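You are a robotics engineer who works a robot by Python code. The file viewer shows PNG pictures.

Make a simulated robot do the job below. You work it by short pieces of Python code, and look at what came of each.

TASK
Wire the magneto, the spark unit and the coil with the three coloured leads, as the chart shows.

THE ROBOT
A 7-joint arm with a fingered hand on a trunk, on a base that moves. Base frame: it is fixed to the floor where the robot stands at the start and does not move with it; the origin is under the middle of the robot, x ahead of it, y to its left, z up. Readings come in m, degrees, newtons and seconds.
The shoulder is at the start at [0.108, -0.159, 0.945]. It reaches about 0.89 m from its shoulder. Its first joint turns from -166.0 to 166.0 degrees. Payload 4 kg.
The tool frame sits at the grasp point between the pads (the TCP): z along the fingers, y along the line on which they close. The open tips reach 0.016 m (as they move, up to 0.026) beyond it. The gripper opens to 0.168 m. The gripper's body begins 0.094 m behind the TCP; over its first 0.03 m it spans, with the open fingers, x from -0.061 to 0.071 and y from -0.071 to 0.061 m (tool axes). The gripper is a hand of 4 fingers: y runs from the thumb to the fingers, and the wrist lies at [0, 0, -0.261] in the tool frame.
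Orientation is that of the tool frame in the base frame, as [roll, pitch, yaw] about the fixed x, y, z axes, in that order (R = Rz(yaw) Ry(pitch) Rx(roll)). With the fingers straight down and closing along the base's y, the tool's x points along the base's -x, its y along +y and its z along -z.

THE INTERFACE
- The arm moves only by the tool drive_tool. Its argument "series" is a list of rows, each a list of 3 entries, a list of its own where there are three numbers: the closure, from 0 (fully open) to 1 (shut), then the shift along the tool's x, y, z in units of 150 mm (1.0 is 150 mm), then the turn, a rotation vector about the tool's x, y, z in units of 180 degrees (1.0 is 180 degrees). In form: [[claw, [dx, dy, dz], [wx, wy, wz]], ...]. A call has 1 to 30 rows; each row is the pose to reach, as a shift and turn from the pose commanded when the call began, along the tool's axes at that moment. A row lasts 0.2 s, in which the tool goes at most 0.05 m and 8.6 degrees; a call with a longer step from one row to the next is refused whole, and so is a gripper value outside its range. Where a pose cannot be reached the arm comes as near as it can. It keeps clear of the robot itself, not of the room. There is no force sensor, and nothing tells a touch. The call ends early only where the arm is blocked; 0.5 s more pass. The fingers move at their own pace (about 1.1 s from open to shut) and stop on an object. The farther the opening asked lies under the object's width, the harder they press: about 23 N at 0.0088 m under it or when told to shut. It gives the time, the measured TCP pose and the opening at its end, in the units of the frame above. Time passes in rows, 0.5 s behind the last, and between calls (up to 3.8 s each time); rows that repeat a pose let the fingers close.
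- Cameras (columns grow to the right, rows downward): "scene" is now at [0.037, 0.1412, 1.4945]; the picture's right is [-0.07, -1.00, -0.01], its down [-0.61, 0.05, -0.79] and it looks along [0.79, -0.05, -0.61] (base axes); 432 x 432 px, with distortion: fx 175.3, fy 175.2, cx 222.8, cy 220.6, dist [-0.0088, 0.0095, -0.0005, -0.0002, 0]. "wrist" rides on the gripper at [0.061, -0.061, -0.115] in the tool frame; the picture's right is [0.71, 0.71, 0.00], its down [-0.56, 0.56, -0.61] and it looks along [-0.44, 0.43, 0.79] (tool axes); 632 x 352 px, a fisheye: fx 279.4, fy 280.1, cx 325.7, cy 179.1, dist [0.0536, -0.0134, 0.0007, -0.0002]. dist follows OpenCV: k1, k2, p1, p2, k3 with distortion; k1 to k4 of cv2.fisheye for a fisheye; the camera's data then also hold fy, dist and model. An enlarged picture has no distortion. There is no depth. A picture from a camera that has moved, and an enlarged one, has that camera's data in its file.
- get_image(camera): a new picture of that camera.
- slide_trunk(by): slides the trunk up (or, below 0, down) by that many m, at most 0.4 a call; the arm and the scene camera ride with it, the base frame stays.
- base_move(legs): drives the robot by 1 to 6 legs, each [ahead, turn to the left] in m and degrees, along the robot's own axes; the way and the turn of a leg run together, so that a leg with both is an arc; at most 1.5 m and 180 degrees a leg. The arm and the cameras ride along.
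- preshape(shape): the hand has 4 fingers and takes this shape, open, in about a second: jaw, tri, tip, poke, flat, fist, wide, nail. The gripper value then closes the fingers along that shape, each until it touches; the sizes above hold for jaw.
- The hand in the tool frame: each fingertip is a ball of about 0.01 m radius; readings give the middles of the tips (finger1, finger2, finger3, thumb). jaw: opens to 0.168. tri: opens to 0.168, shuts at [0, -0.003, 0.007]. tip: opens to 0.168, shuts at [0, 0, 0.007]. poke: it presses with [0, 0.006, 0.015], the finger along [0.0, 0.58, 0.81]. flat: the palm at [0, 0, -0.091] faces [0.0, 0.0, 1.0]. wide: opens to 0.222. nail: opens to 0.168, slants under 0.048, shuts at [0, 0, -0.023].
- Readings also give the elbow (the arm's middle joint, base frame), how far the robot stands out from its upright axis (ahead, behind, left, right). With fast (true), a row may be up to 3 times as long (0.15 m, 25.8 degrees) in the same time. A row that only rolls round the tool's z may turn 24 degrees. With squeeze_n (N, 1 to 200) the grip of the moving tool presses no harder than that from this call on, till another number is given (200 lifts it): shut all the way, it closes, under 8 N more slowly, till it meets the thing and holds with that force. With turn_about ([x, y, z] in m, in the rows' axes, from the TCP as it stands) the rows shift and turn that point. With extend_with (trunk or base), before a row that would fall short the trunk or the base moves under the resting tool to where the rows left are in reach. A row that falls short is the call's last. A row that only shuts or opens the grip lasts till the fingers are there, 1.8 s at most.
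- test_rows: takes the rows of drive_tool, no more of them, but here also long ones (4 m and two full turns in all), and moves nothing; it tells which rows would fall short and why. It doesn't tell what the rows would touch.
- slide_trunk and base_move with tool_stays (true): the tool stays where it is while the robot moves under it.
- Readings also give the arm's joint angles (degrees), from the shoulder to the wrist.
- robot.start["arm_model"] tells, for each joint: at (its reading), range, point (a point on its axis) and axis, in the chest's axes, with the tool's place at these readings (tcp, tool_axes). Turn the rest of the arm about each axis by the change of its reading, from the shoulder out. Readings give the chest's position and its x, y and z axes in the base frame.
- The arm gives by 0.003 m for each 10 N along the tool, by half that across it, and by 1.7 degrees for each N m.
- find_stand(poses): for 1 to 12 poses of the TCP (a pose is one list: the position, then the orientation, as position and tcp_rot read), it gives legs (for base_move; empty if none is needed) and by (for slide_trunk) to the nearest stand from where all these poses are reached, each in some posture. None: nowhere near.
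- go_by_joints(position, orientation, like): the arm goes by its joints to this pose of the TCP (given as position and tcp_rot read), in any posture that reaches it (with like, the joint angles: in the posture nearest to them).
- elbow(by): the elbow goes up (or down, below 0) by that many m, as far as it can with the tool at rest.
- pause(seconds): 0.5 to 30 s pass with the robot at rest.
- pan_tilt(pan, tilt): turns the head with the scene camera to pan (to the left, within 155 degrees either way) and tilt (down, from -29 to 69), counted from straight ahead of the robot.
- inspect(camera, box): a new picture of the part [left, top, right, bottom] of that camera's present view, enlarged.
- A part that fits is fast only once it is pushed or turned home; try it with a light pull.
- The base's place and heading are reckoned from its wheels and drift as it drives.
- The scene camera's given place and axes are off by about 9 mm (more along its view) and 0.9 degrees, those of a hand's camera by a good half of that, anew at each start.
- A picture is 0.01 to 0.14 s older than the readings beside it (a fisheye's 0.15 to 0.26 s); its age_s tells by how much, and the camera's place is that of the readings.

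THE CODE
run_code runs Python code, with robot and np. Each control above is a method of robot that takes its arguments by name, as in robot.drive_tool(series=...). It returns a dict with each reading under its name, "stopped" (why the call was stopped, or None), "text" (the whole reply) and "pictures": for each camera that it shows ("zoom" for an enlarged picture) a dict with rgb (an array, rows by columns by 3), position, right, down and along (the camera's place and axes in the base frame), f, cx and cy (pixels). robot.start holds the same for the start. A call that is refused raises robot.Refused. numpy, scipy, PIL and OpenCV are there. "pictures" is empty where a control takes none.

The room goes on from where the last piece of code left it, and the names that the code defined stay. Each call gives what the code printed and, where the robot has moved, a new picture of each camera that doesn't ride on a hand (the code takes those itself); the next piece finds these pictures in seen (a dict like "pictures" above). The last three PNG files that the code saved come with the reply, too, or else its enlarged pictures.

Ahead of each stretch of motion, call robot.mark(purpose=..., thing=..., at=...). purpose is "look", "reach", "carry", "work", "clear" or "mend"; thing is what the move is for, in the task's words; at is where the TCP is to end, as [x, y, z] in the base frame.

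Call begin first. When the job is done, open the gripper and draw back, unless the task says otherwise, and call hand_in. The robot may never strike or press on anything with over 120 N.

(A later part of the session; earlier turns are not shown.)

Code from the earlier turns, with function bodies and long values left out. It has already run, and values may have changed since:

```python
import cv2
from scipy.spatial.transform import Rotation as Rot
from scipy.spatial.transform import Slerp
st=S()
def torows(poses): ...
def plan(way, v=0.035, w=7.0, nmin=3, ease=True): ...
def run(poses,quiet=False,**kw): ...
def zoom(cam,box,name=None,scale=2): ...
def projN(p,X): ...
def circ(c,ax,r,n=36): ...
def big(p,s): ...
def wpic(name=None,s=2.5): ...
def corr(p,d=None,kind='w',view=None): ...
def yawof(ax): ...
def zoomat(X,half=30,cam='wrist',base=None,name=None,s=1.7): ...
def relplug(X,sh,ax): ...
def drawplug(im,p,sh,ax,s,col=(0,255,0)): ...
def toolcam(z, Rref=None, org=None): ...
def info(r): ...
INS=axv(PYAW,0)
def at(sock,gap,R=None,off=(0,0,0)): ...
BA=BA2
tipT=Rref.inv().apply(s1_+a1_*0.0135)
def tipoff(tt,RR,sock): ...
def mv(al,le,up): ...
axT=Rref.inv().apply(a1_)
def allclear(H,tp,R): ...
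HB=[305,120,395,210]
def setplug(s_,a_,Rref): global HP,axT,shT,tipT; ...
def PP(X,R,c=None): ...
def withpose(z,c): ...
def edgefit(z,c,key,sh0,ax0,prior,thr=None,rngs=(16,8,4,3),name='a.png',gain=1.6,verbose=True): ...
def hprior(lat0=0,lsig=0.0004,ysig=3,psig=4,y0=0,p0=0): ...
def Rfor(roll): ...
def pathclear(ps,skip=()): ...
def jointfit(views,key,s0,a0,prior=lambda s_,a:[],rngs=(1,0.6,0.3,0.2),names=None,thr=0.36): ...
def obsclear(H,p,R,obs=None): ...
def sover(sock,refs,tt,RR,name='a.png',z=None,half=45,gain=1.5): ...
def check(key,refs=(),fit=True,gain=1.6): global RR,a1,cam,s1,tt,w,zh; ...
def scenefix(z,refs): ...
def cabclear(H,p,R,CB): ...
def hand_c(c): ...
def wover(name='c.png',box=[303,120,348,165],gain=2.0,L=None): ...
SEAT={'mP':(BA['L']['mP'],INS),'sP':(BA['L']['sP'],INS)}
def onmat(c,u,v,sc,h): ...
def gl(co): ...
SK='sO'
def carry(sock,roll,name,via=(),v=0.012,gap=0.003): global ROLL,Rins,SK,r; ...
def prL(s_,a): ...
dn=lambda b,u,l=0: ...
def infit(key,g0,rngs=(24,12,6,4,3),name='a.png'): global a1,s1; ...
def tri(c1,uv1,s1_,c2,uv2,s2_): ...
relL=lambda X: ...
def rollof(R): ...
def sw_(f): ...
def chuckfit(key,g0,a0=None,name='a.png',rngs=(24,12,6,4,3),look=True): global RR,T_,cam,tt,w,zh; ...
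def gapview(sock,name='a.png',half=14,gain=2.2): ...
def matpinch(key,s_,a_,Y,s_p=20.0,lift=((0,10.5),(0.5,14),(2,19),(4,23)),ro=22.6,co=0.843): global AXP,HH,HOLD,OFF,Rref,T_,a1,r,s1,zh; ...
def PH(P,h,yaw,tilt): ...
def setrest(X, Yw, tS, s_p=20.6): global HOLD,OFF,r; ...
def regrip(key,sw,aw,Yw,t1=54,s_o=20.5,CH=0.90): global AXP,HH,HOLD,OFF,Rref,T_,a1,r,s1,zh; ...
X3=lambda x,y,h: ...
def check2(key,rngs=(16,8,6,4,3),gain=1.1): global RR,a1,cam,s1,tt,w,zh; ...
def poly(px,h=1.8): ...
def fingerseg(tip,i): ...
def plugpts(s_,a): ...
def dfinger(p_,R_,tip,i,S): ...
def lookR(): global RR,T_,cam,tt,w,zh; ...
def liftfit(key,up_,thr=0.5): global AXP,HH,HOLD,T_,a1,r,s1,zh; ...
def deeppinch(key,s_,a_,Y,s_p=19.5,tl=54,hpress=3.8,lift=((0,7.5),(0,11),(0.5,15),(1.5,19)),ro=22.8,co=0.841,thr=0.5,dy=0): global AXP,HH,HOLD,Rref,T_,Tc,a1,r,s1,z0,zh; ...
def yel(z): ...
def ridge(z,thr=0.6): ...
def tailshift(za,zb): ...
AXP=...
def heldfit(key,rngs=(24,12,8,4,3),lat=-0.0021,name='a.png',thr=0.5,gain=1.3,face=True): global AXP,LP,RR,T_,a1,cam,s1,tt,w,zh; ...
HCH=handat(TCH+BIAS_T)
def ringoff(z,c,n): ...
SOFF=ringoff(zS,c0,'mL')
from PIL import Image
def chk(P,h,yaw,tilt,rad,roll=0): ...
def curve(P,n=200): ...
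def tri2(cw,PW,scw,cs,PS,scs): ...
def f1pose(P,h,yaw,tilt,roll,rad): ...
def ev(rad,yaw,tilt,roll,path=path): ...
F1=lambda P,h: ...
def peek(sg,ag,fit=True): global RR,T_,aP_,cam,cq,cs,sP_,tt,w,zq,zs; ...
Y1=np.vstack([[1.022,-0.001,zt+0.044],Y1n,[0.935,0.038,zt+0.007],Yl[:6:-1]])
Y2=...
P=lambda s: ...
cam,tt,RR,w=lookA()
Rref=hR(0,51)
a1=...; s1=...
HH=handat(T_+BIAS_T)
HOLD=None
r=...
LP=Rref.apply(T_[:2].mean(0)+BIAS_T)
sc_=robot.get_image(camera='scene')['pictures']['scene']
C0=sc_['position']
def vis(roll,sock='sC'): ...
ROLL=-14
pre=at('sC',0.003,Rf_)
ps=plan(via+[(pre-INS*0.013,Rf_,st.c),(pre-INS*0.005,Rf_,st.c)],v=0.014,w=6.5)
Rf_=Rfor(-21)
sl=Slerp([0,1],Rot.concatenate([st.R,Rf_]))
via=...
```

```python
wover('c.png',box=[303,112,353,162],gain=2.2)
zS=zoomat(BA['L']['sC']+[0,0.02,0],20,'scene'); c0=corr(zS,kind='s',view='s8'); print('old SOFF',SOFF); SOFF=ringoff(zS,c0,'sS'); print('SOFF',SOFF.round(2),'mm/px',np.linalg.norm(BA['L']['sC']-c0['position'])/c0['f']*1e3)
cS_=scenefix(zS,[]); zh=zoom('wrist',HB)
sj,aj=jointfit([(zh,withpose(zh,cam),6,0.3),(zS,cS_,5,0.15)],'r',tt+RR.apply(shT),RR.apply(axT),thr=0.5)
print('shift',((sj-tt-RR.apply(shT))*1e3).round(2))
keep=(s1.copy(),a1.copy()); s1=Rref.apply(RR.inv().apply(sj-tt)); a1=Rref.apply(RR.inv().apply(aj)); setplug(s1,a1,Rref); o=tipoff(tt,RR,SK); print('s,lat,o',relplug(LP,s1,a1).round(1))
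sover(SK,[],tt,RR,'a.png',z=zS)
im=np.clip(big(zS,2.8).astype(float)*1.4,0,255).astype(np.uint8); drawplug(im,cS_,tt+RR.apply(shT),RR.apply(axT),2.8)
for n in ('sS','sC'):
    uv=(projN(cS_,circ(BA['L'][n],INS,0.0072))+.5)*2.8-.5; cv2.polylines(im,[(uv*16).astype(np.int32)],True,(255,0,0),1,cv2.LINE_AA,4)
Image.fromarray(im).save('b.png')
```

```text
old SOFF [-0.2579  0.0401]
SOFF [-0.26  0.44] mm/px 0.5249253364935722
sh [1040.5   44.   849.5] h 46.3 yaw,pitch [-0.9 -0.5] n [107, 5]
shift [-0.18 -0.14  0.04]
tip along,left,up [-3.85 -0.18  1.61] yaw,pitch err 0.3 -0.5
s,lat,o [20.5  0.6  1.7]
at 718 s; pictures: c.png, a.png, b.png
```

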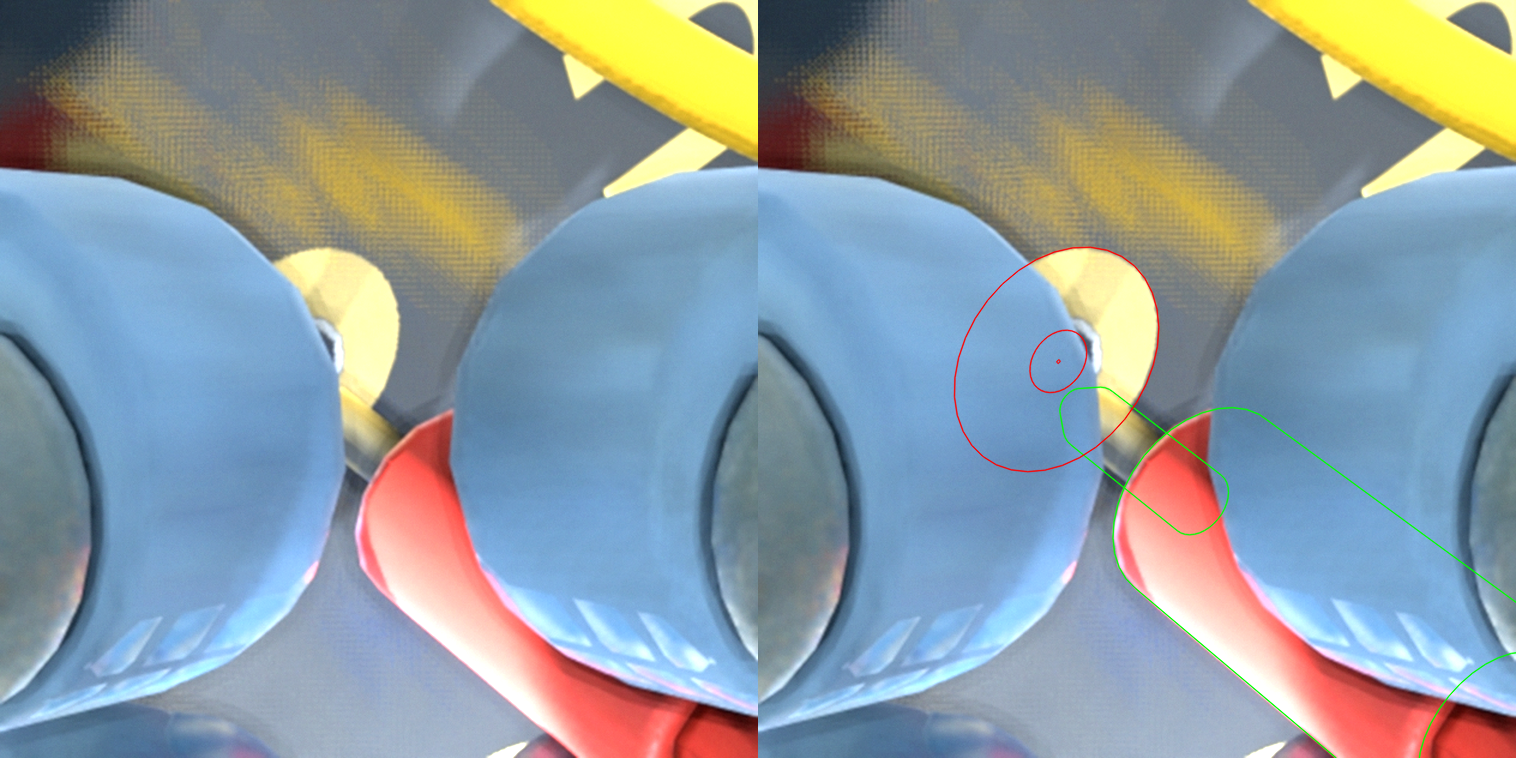

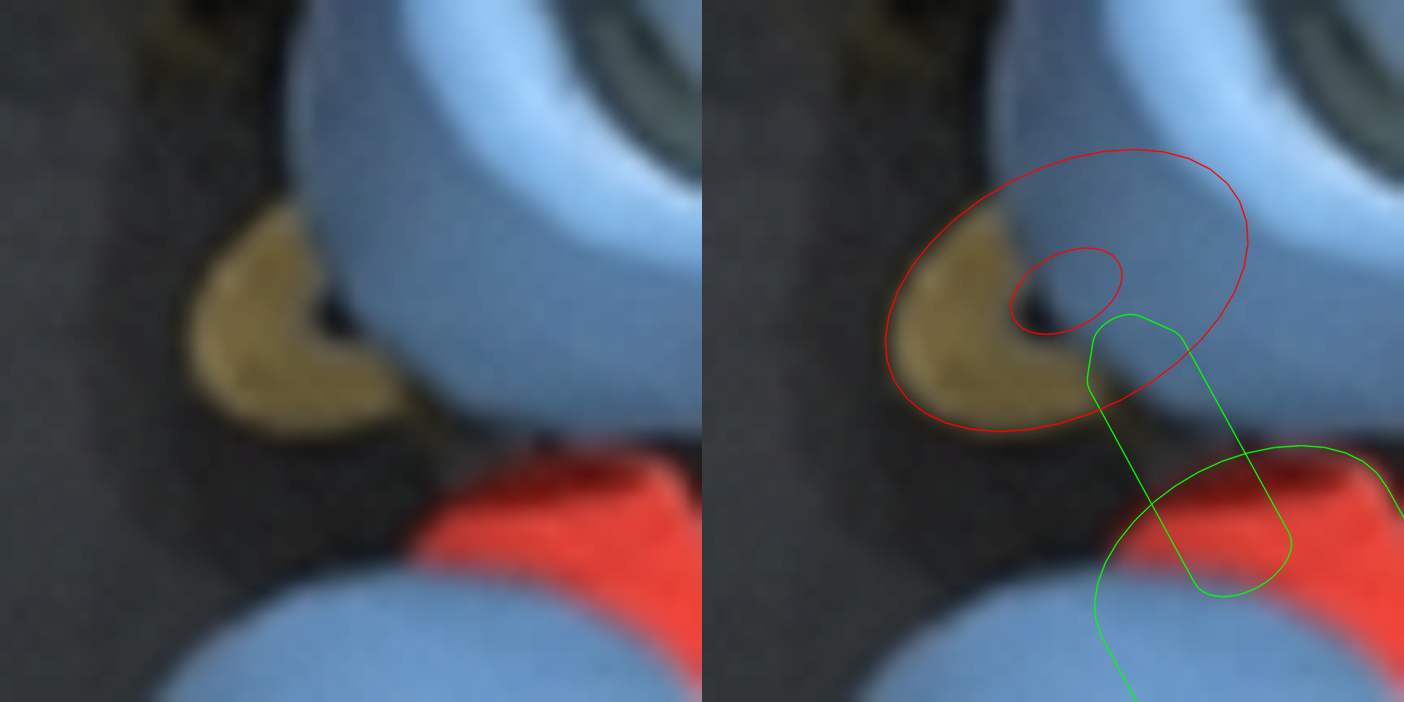

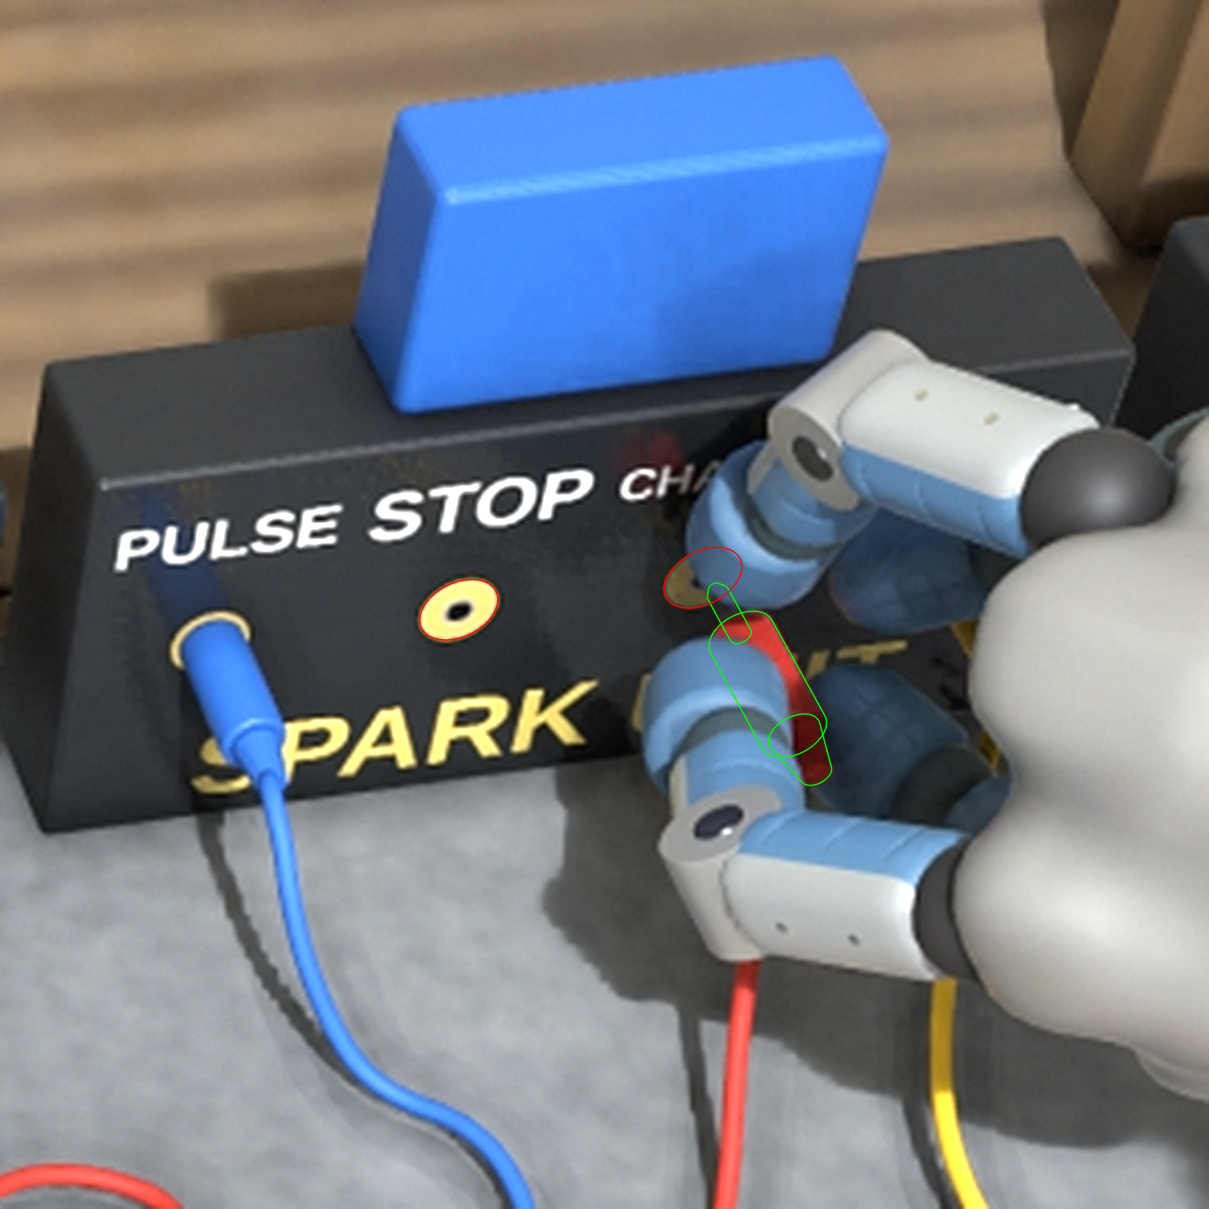

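```python
robot.mark(purpose='work',thing='red lead plug into spark unit CHARGE',at=list(at('sC',-0.0139)))
p0=st.p.copy(); r=run([(p0+mv(a,l,u),st.R,st.c) for a,l,u in ((0.7,0.05,-0.8),(1.8,0.15,-1.45),(2.6,0.15,-1.45),(2.6,0.15,-1.45))],quiet=True); info(r)
o=check('r',fit=False); wover('c.png',box=[303,112,353,162],gain=1.8)
```

```text
718.9 err [-1.3 -1.5  0.1] rot [ 0.  -0.2 -0.2] w 0.0169 h [41.1 49.6 69.1 60.6] [[18.2, -0.3, 6.2], [0.3, 18.2, 6.9], [-17.2, 0.2, 6.8], [0.3, -17.8, 6.3]]
n 15 rings 0 y -0.016 0.123 shift [ 0.12  0.76 -0.38] sd [0.41 0.19 0.31] rot [ 0.07  0.09 -0.07] rms 0.55
true-cmd [-0.88  0.08  0.89] [ 0.1   0.02 -0.39]
tip along,left,up [-1.56 -0.67 -0.02] yaw,pitch err 0.2 -0.6
at 719 s; pictures: scene, b.png, a.png, c.png
```

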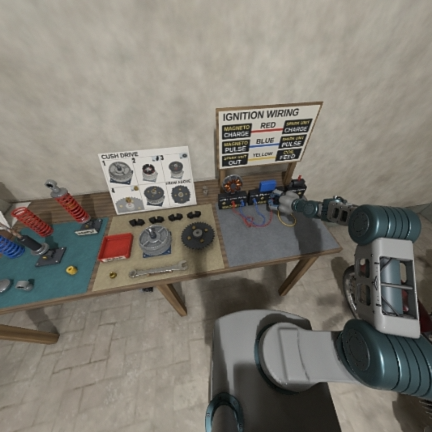

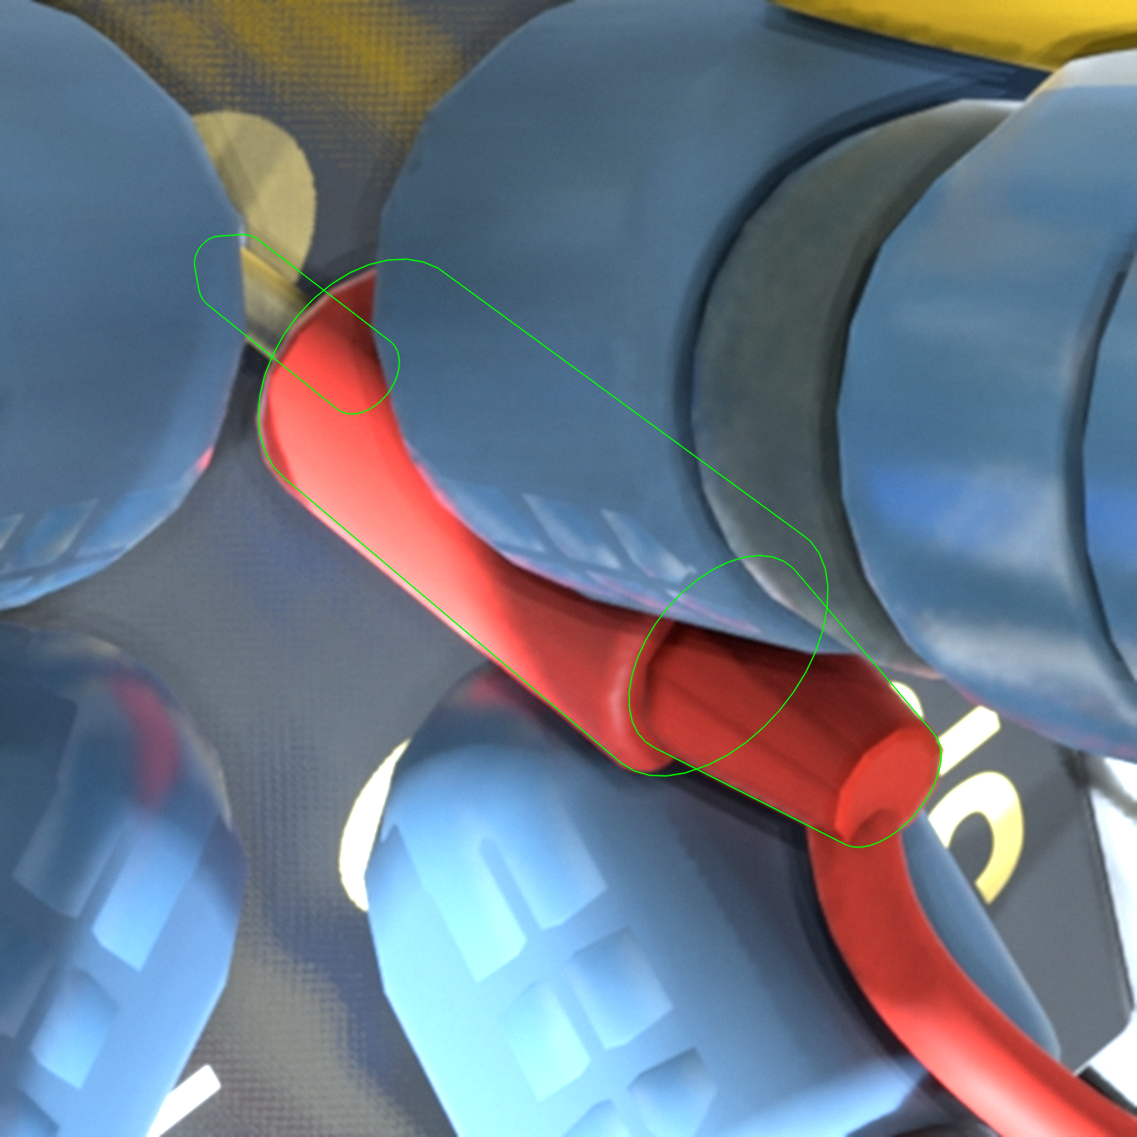

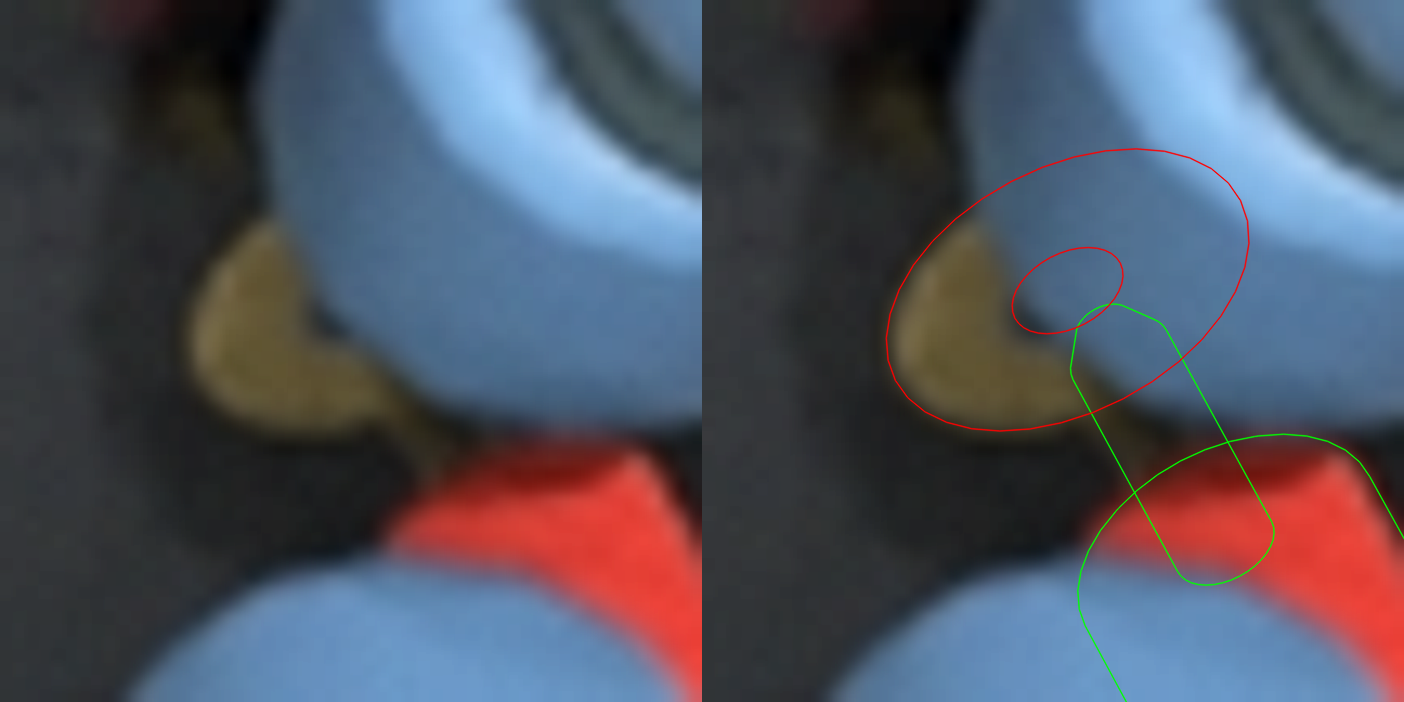

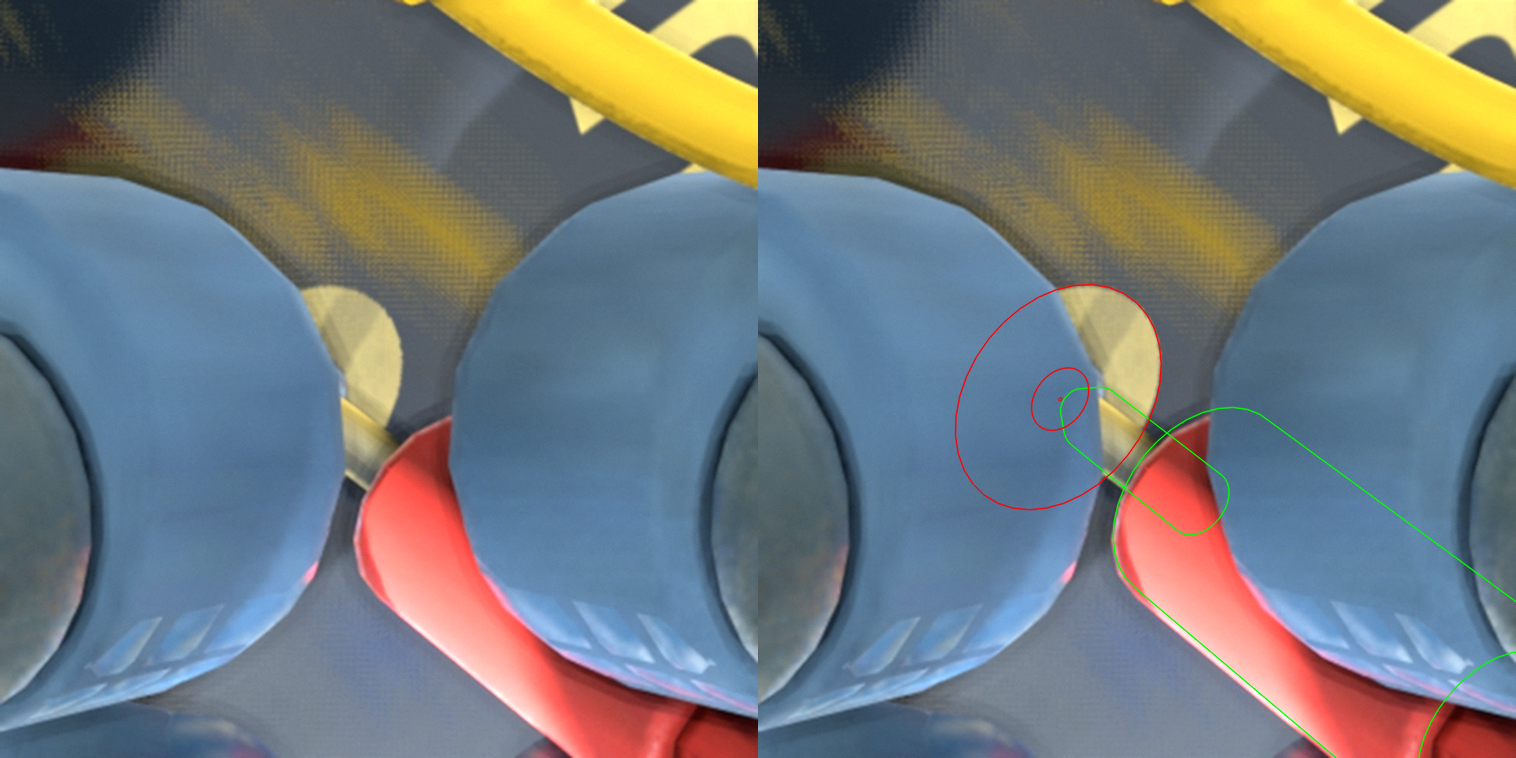

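```python
lat0=(s1-a1*0.021)[1]
s1,a1=edgefit(zh,toolcam(zh,Rref),'r',s1,a1,hprior(lat0,0.0001,1.0,0.4,yawof(a1),np.degrees(np.arcsin(a1[2]))),name=None,rngs=(8,6,4,3),gain=1.1); setplug(s1,a1,Rref); o=tipoff(tt,RR,SK)
dl=float(np.clip(-o[1],0,0.7)); du=float(np.clip(-o[2],-0.4,0.3))
p0=st.p.copy(); r=run([(p0+mv(a,dl*f,du*f),st.R,st.c) for a,f in ((0.4,0.8),(1.2,1.15),(2.1,1.15),(2.1,1.15))],quiet=True); info(r)
o=check('r',fit=False); wover('c.png',box=[303,112,353,162],gain=1.8)
```

```text
sh [ 17.47  -1.45 -15.12] yaw,pitch [ 0.9 -0.9] sd [0.12 0.12 0.09 0.23 0.19] n 111 rms 0.042 tip [ 30.87  -1.23 -15.34] s23 [ -5.52  -1.84 -14.74]
tip along,left,up [-1.75 -0.32  0.4 ] yaw,pitch err 0.9 -0.2
720.1 err [-2.3 -0.3  1. ] rot [ 0.  -0.2 -0.2] w 0.0165 h [41.5 50.  69.5 61. ] [[18.2, -0.3, 6.2], [0.3, 18.2, 6.9], [-17.2, 0.2, 6.8], [0.3, -17.8, 6.3]]
n 15 rings 0 y -0.016 0.123 shift [0.73 1.21 0.03] sd [0.41 0.2  0.31] rot [0.16 0.01 0.06] rms 0.63
true-cmd [-1.27 -0.05  1.17] [ 0.04 -0.17 -0.22]
tip along,left,up [-0.01 -0.01  0.33] yaw,pitch err 1.0 -0.0
at 720 s; pictures: scene, b.png, a.png, c.png
```

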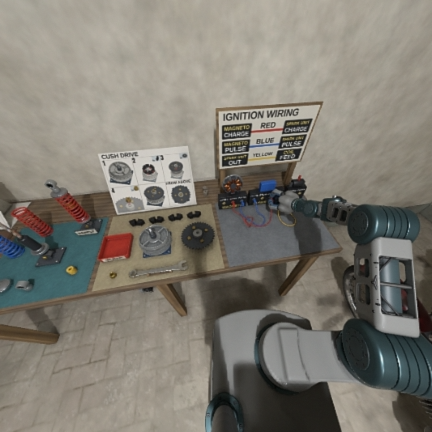

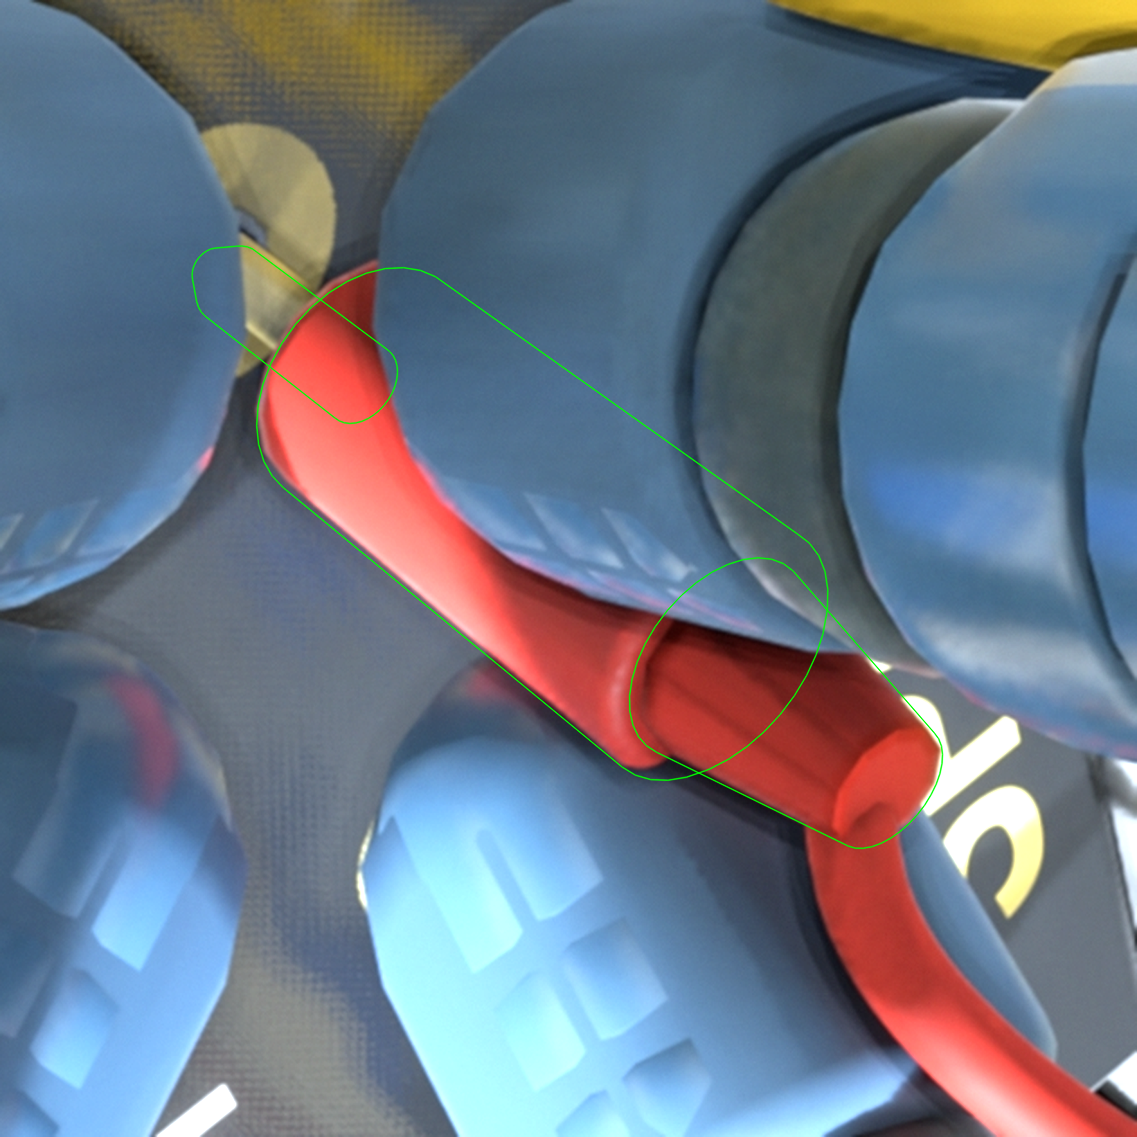

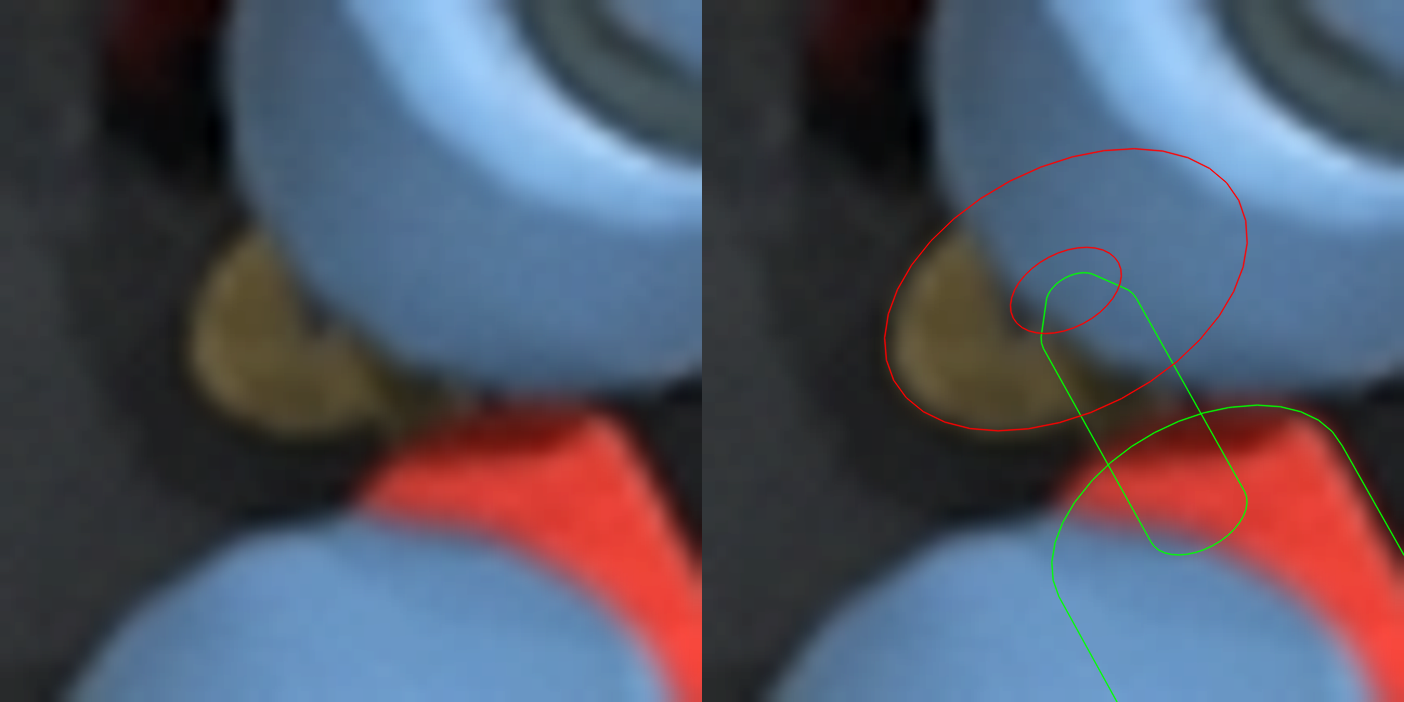

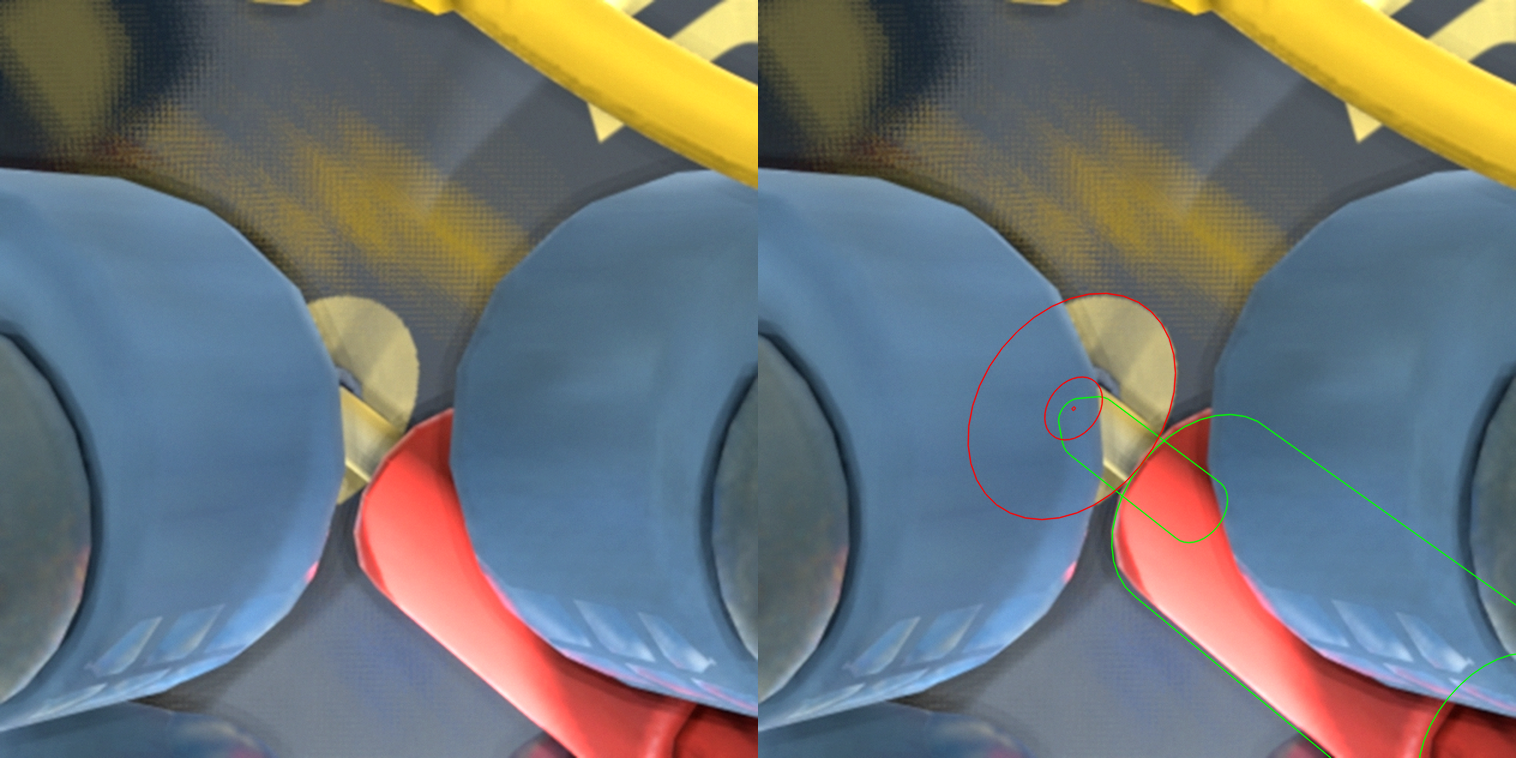

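```python
s1,a1=edgefit(zh,toolcam(zh,Rref),'r',s1,a1,hprior(lat0,0.0001,1.0,0.4,0.3,-0.9),name=None,rngs=(8,6,4,3),gain=1.1); setplug(s1,a1,Rref); o=tipoff(tt,RR,SK)
p0=st.p.copy(); r=run([(p0+mv(a,0.12,-0.05),st.R,st.c) for a in (0.6,1.4,2.2,2.2)],quiet=True); info(r)
o=check('r',fit=False); wover('c.png',box=[303,112,353,162],gain=1.8)
```

```text
sh [ 17.7   -1.78 -15.3 ] yaw,pitch [ 0.1 -1. ] sd [0.11 0.11 0.09 0.23 0.18] n 112 rms 0.044 tip [ 31.1   -1.75 -15.53] s23 [ -5.3   -1.83 -14.89]
tip along,left,up [ 0.22 -0.43 -0.03] yaw,pitch err 0.3 -0.4
721.0 err [-2.5 -0.5 -1.2] rot [ 0.1 -0.1 -0.2] w 0.0164 h [39.3 47.8 67.3 58.8] [[18.2, -0.3, 6.2], [0.3, 18.2, 6.9], [-17.2, 0.2, 6.8], [0.3, -17.8, 6.3]]
n 13 rings 0 y -0.016 0.123 shift [-0.08  0.28  0.18] sd [0.41 0.2  0.32] rot [0.08 0.   0.12] rms 0.57
true-cmd [-2.74 -0.62  0.41] [ 0.07 -0.11 -0.26]
tip along,left,up [ 0.95 -0.92 -0.88] yaw,pitch err 0.2 -0.4
at 721 s; pictures: scene, b.png, a.png, c.png
```

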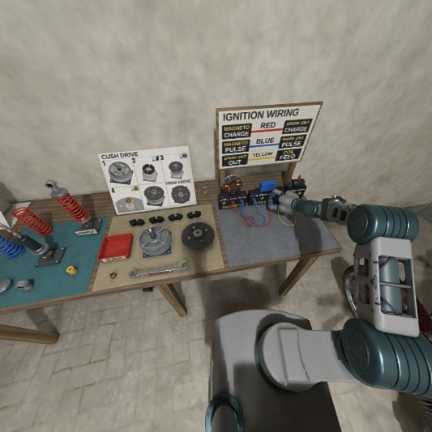

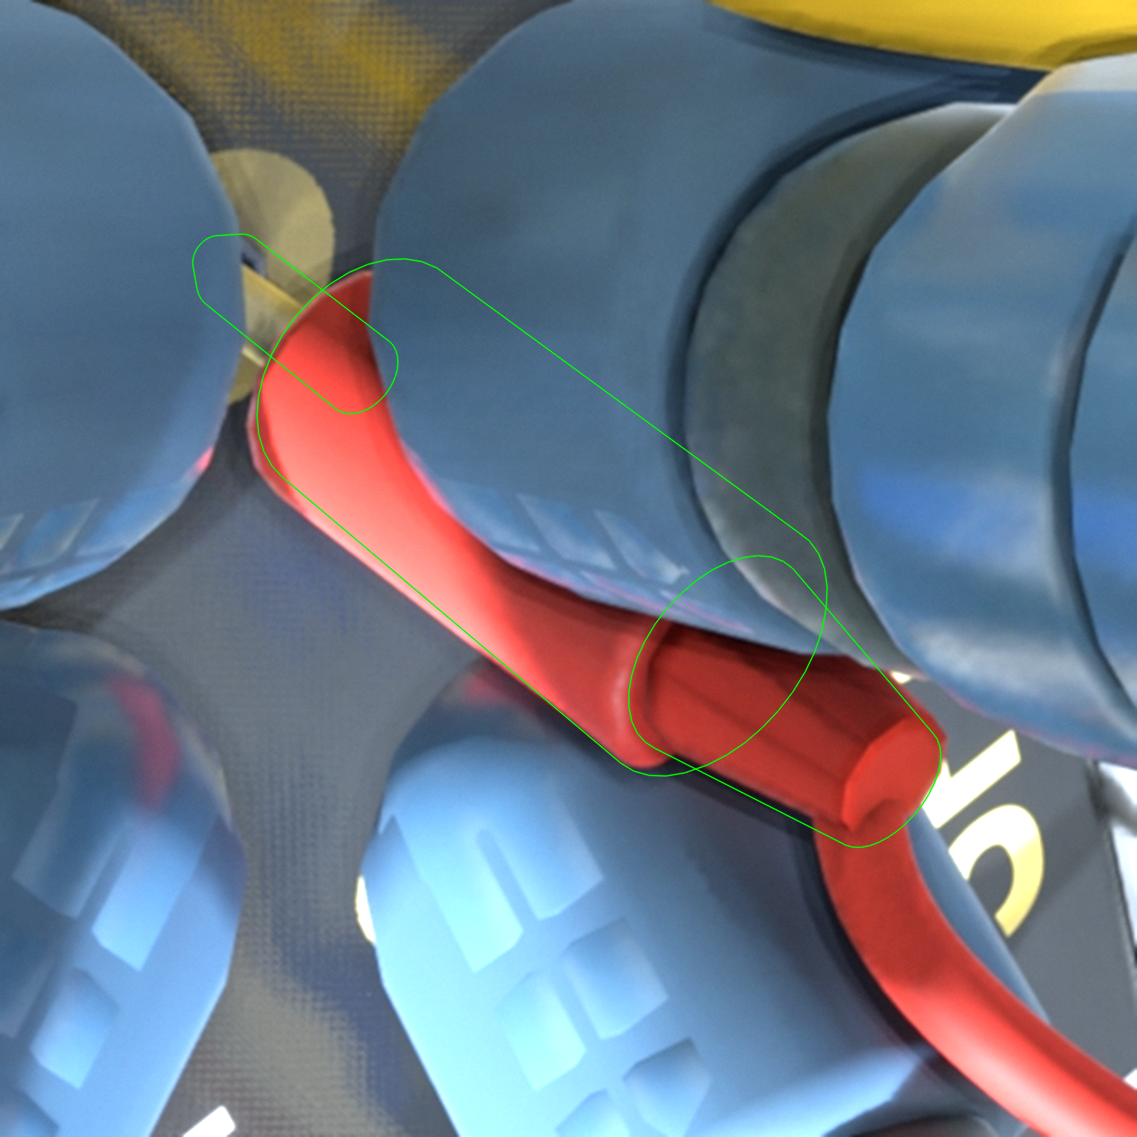

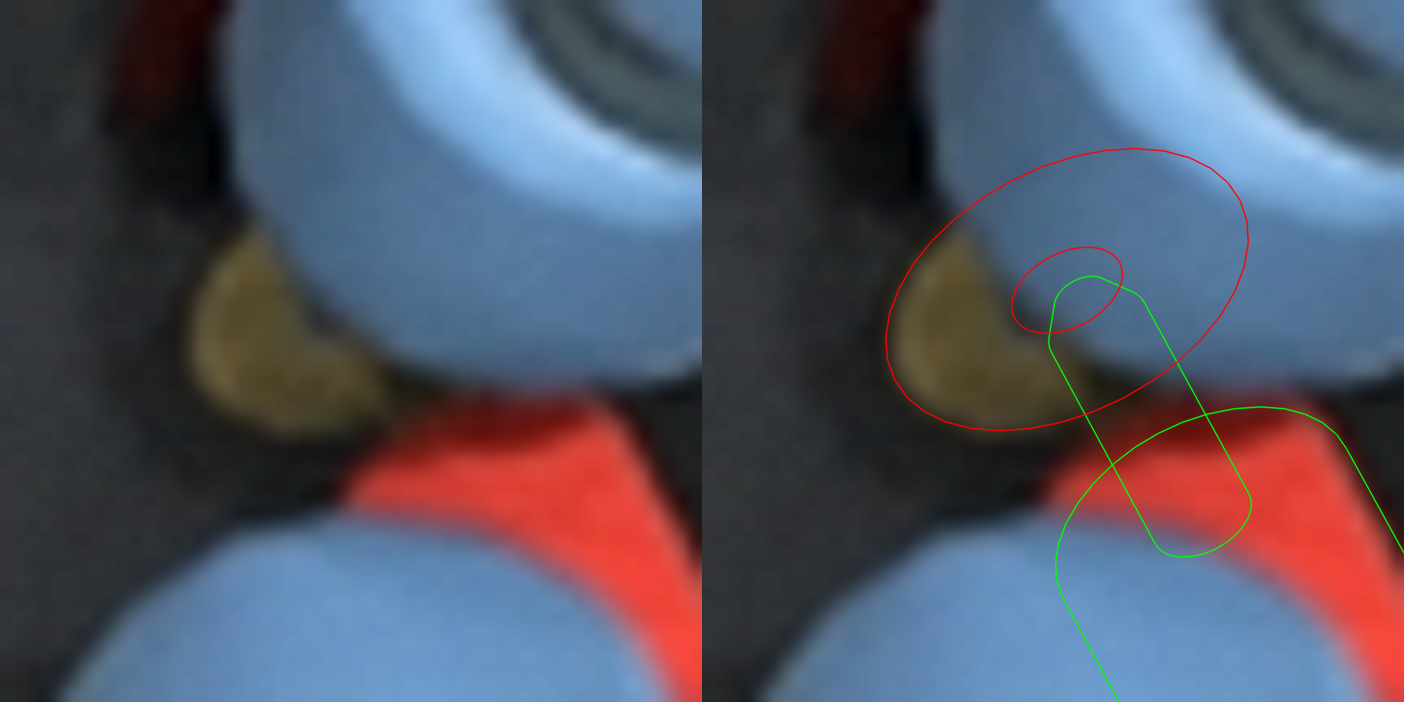

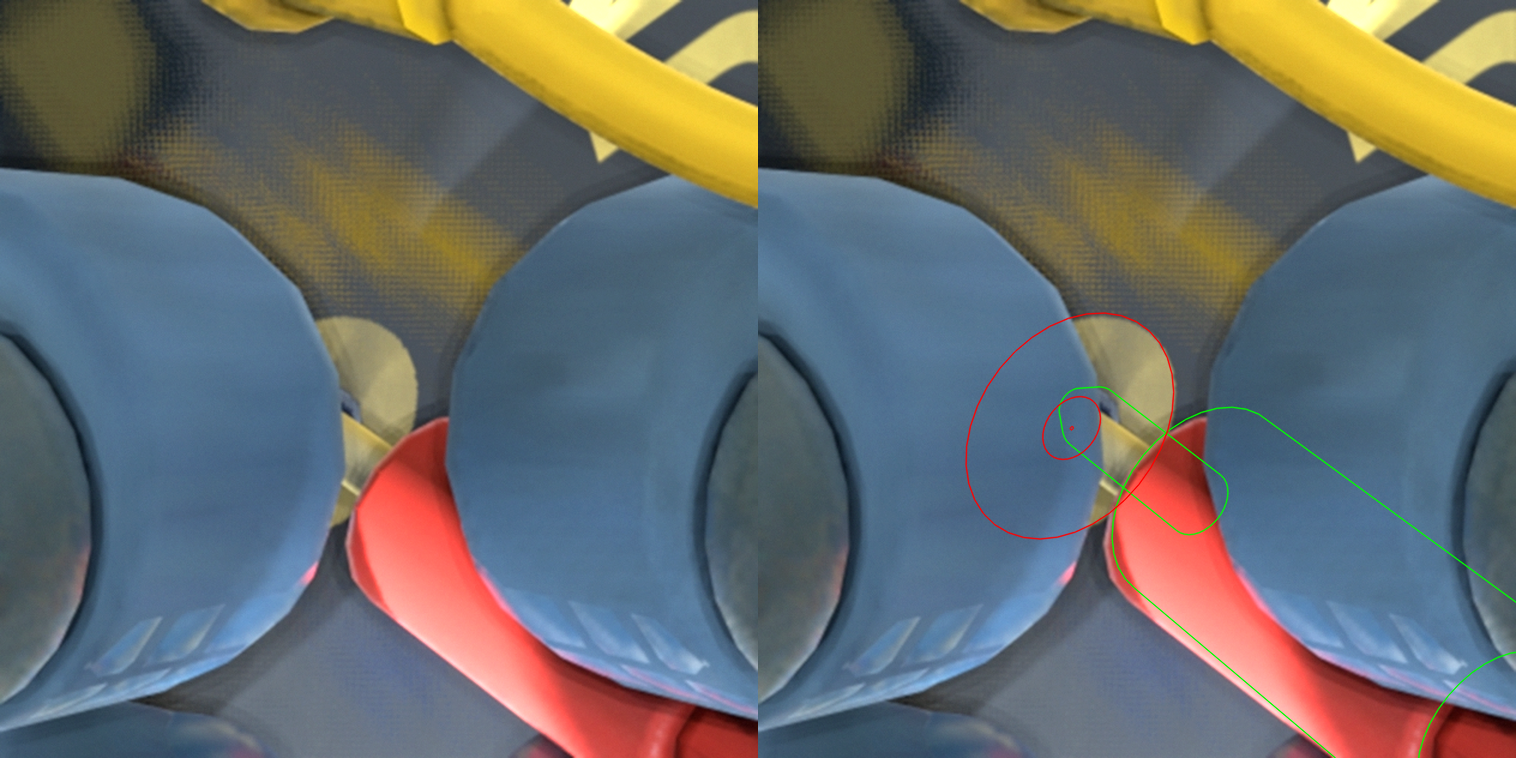

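```python
p0=st.p.copy(); r=run([(p0+mv(a,l,u),st.R,st.c) for a,l,u in ((0.1,0.6,0.6),(0.5,0.9,0.9),(1.2,0.9,0.9),(1.2,0.9,0.9))],quiet=True); info(r)
o=check('r',fit=False); wover('c.png',box=[303,112,353,162],gain=1.8)
s2_,a2_=edgefit(zh,toolcam(zh,Rref),'r',s1,a1,hprior(lat0,0.00015,2.0,2.0,0.3,-0.9),name=None,rngs=(10,6,4,3),gain=1.1)
```

```text
722.3 err [-1.4 -1.2 -0.8] rot [-0.  -0.1 -0.2] w 0.0168 h [40.9 50.1 68.5 60.1] [[17.8, -0.2, 6.1], [-0.2, 17.6, 6.0], [-17.2, 0.2, 6.8], [0.3, -17.8, 6.3]]
n 14 rings 0 y -0.016 0.123 shift [-0.83  1.06  0.58] sd [0.4  0.19 0.31] rot [0.09 0.03 0.1 ] rms 0.55
true-cmd [-2.35 -0.73  0.06] [ 0.03 -0.23 -0.26]
tip along,left,up [ 2.57 -0.13 -0.27] yaw,pitch err 0.2 -0.3
sh [ 17.35  -1.65 -14.97] yaw,pitch [ 0.4 -0.6] sd [0.16 0.14 0.11 0.29 0.25] n 105 rms 0.046 tip [ 30.75  -1.57 -15.12] s23 [ -5.64  -1.8  -14.72]
at 722 s; pictures: scene, b.png, a.png, c.png
```

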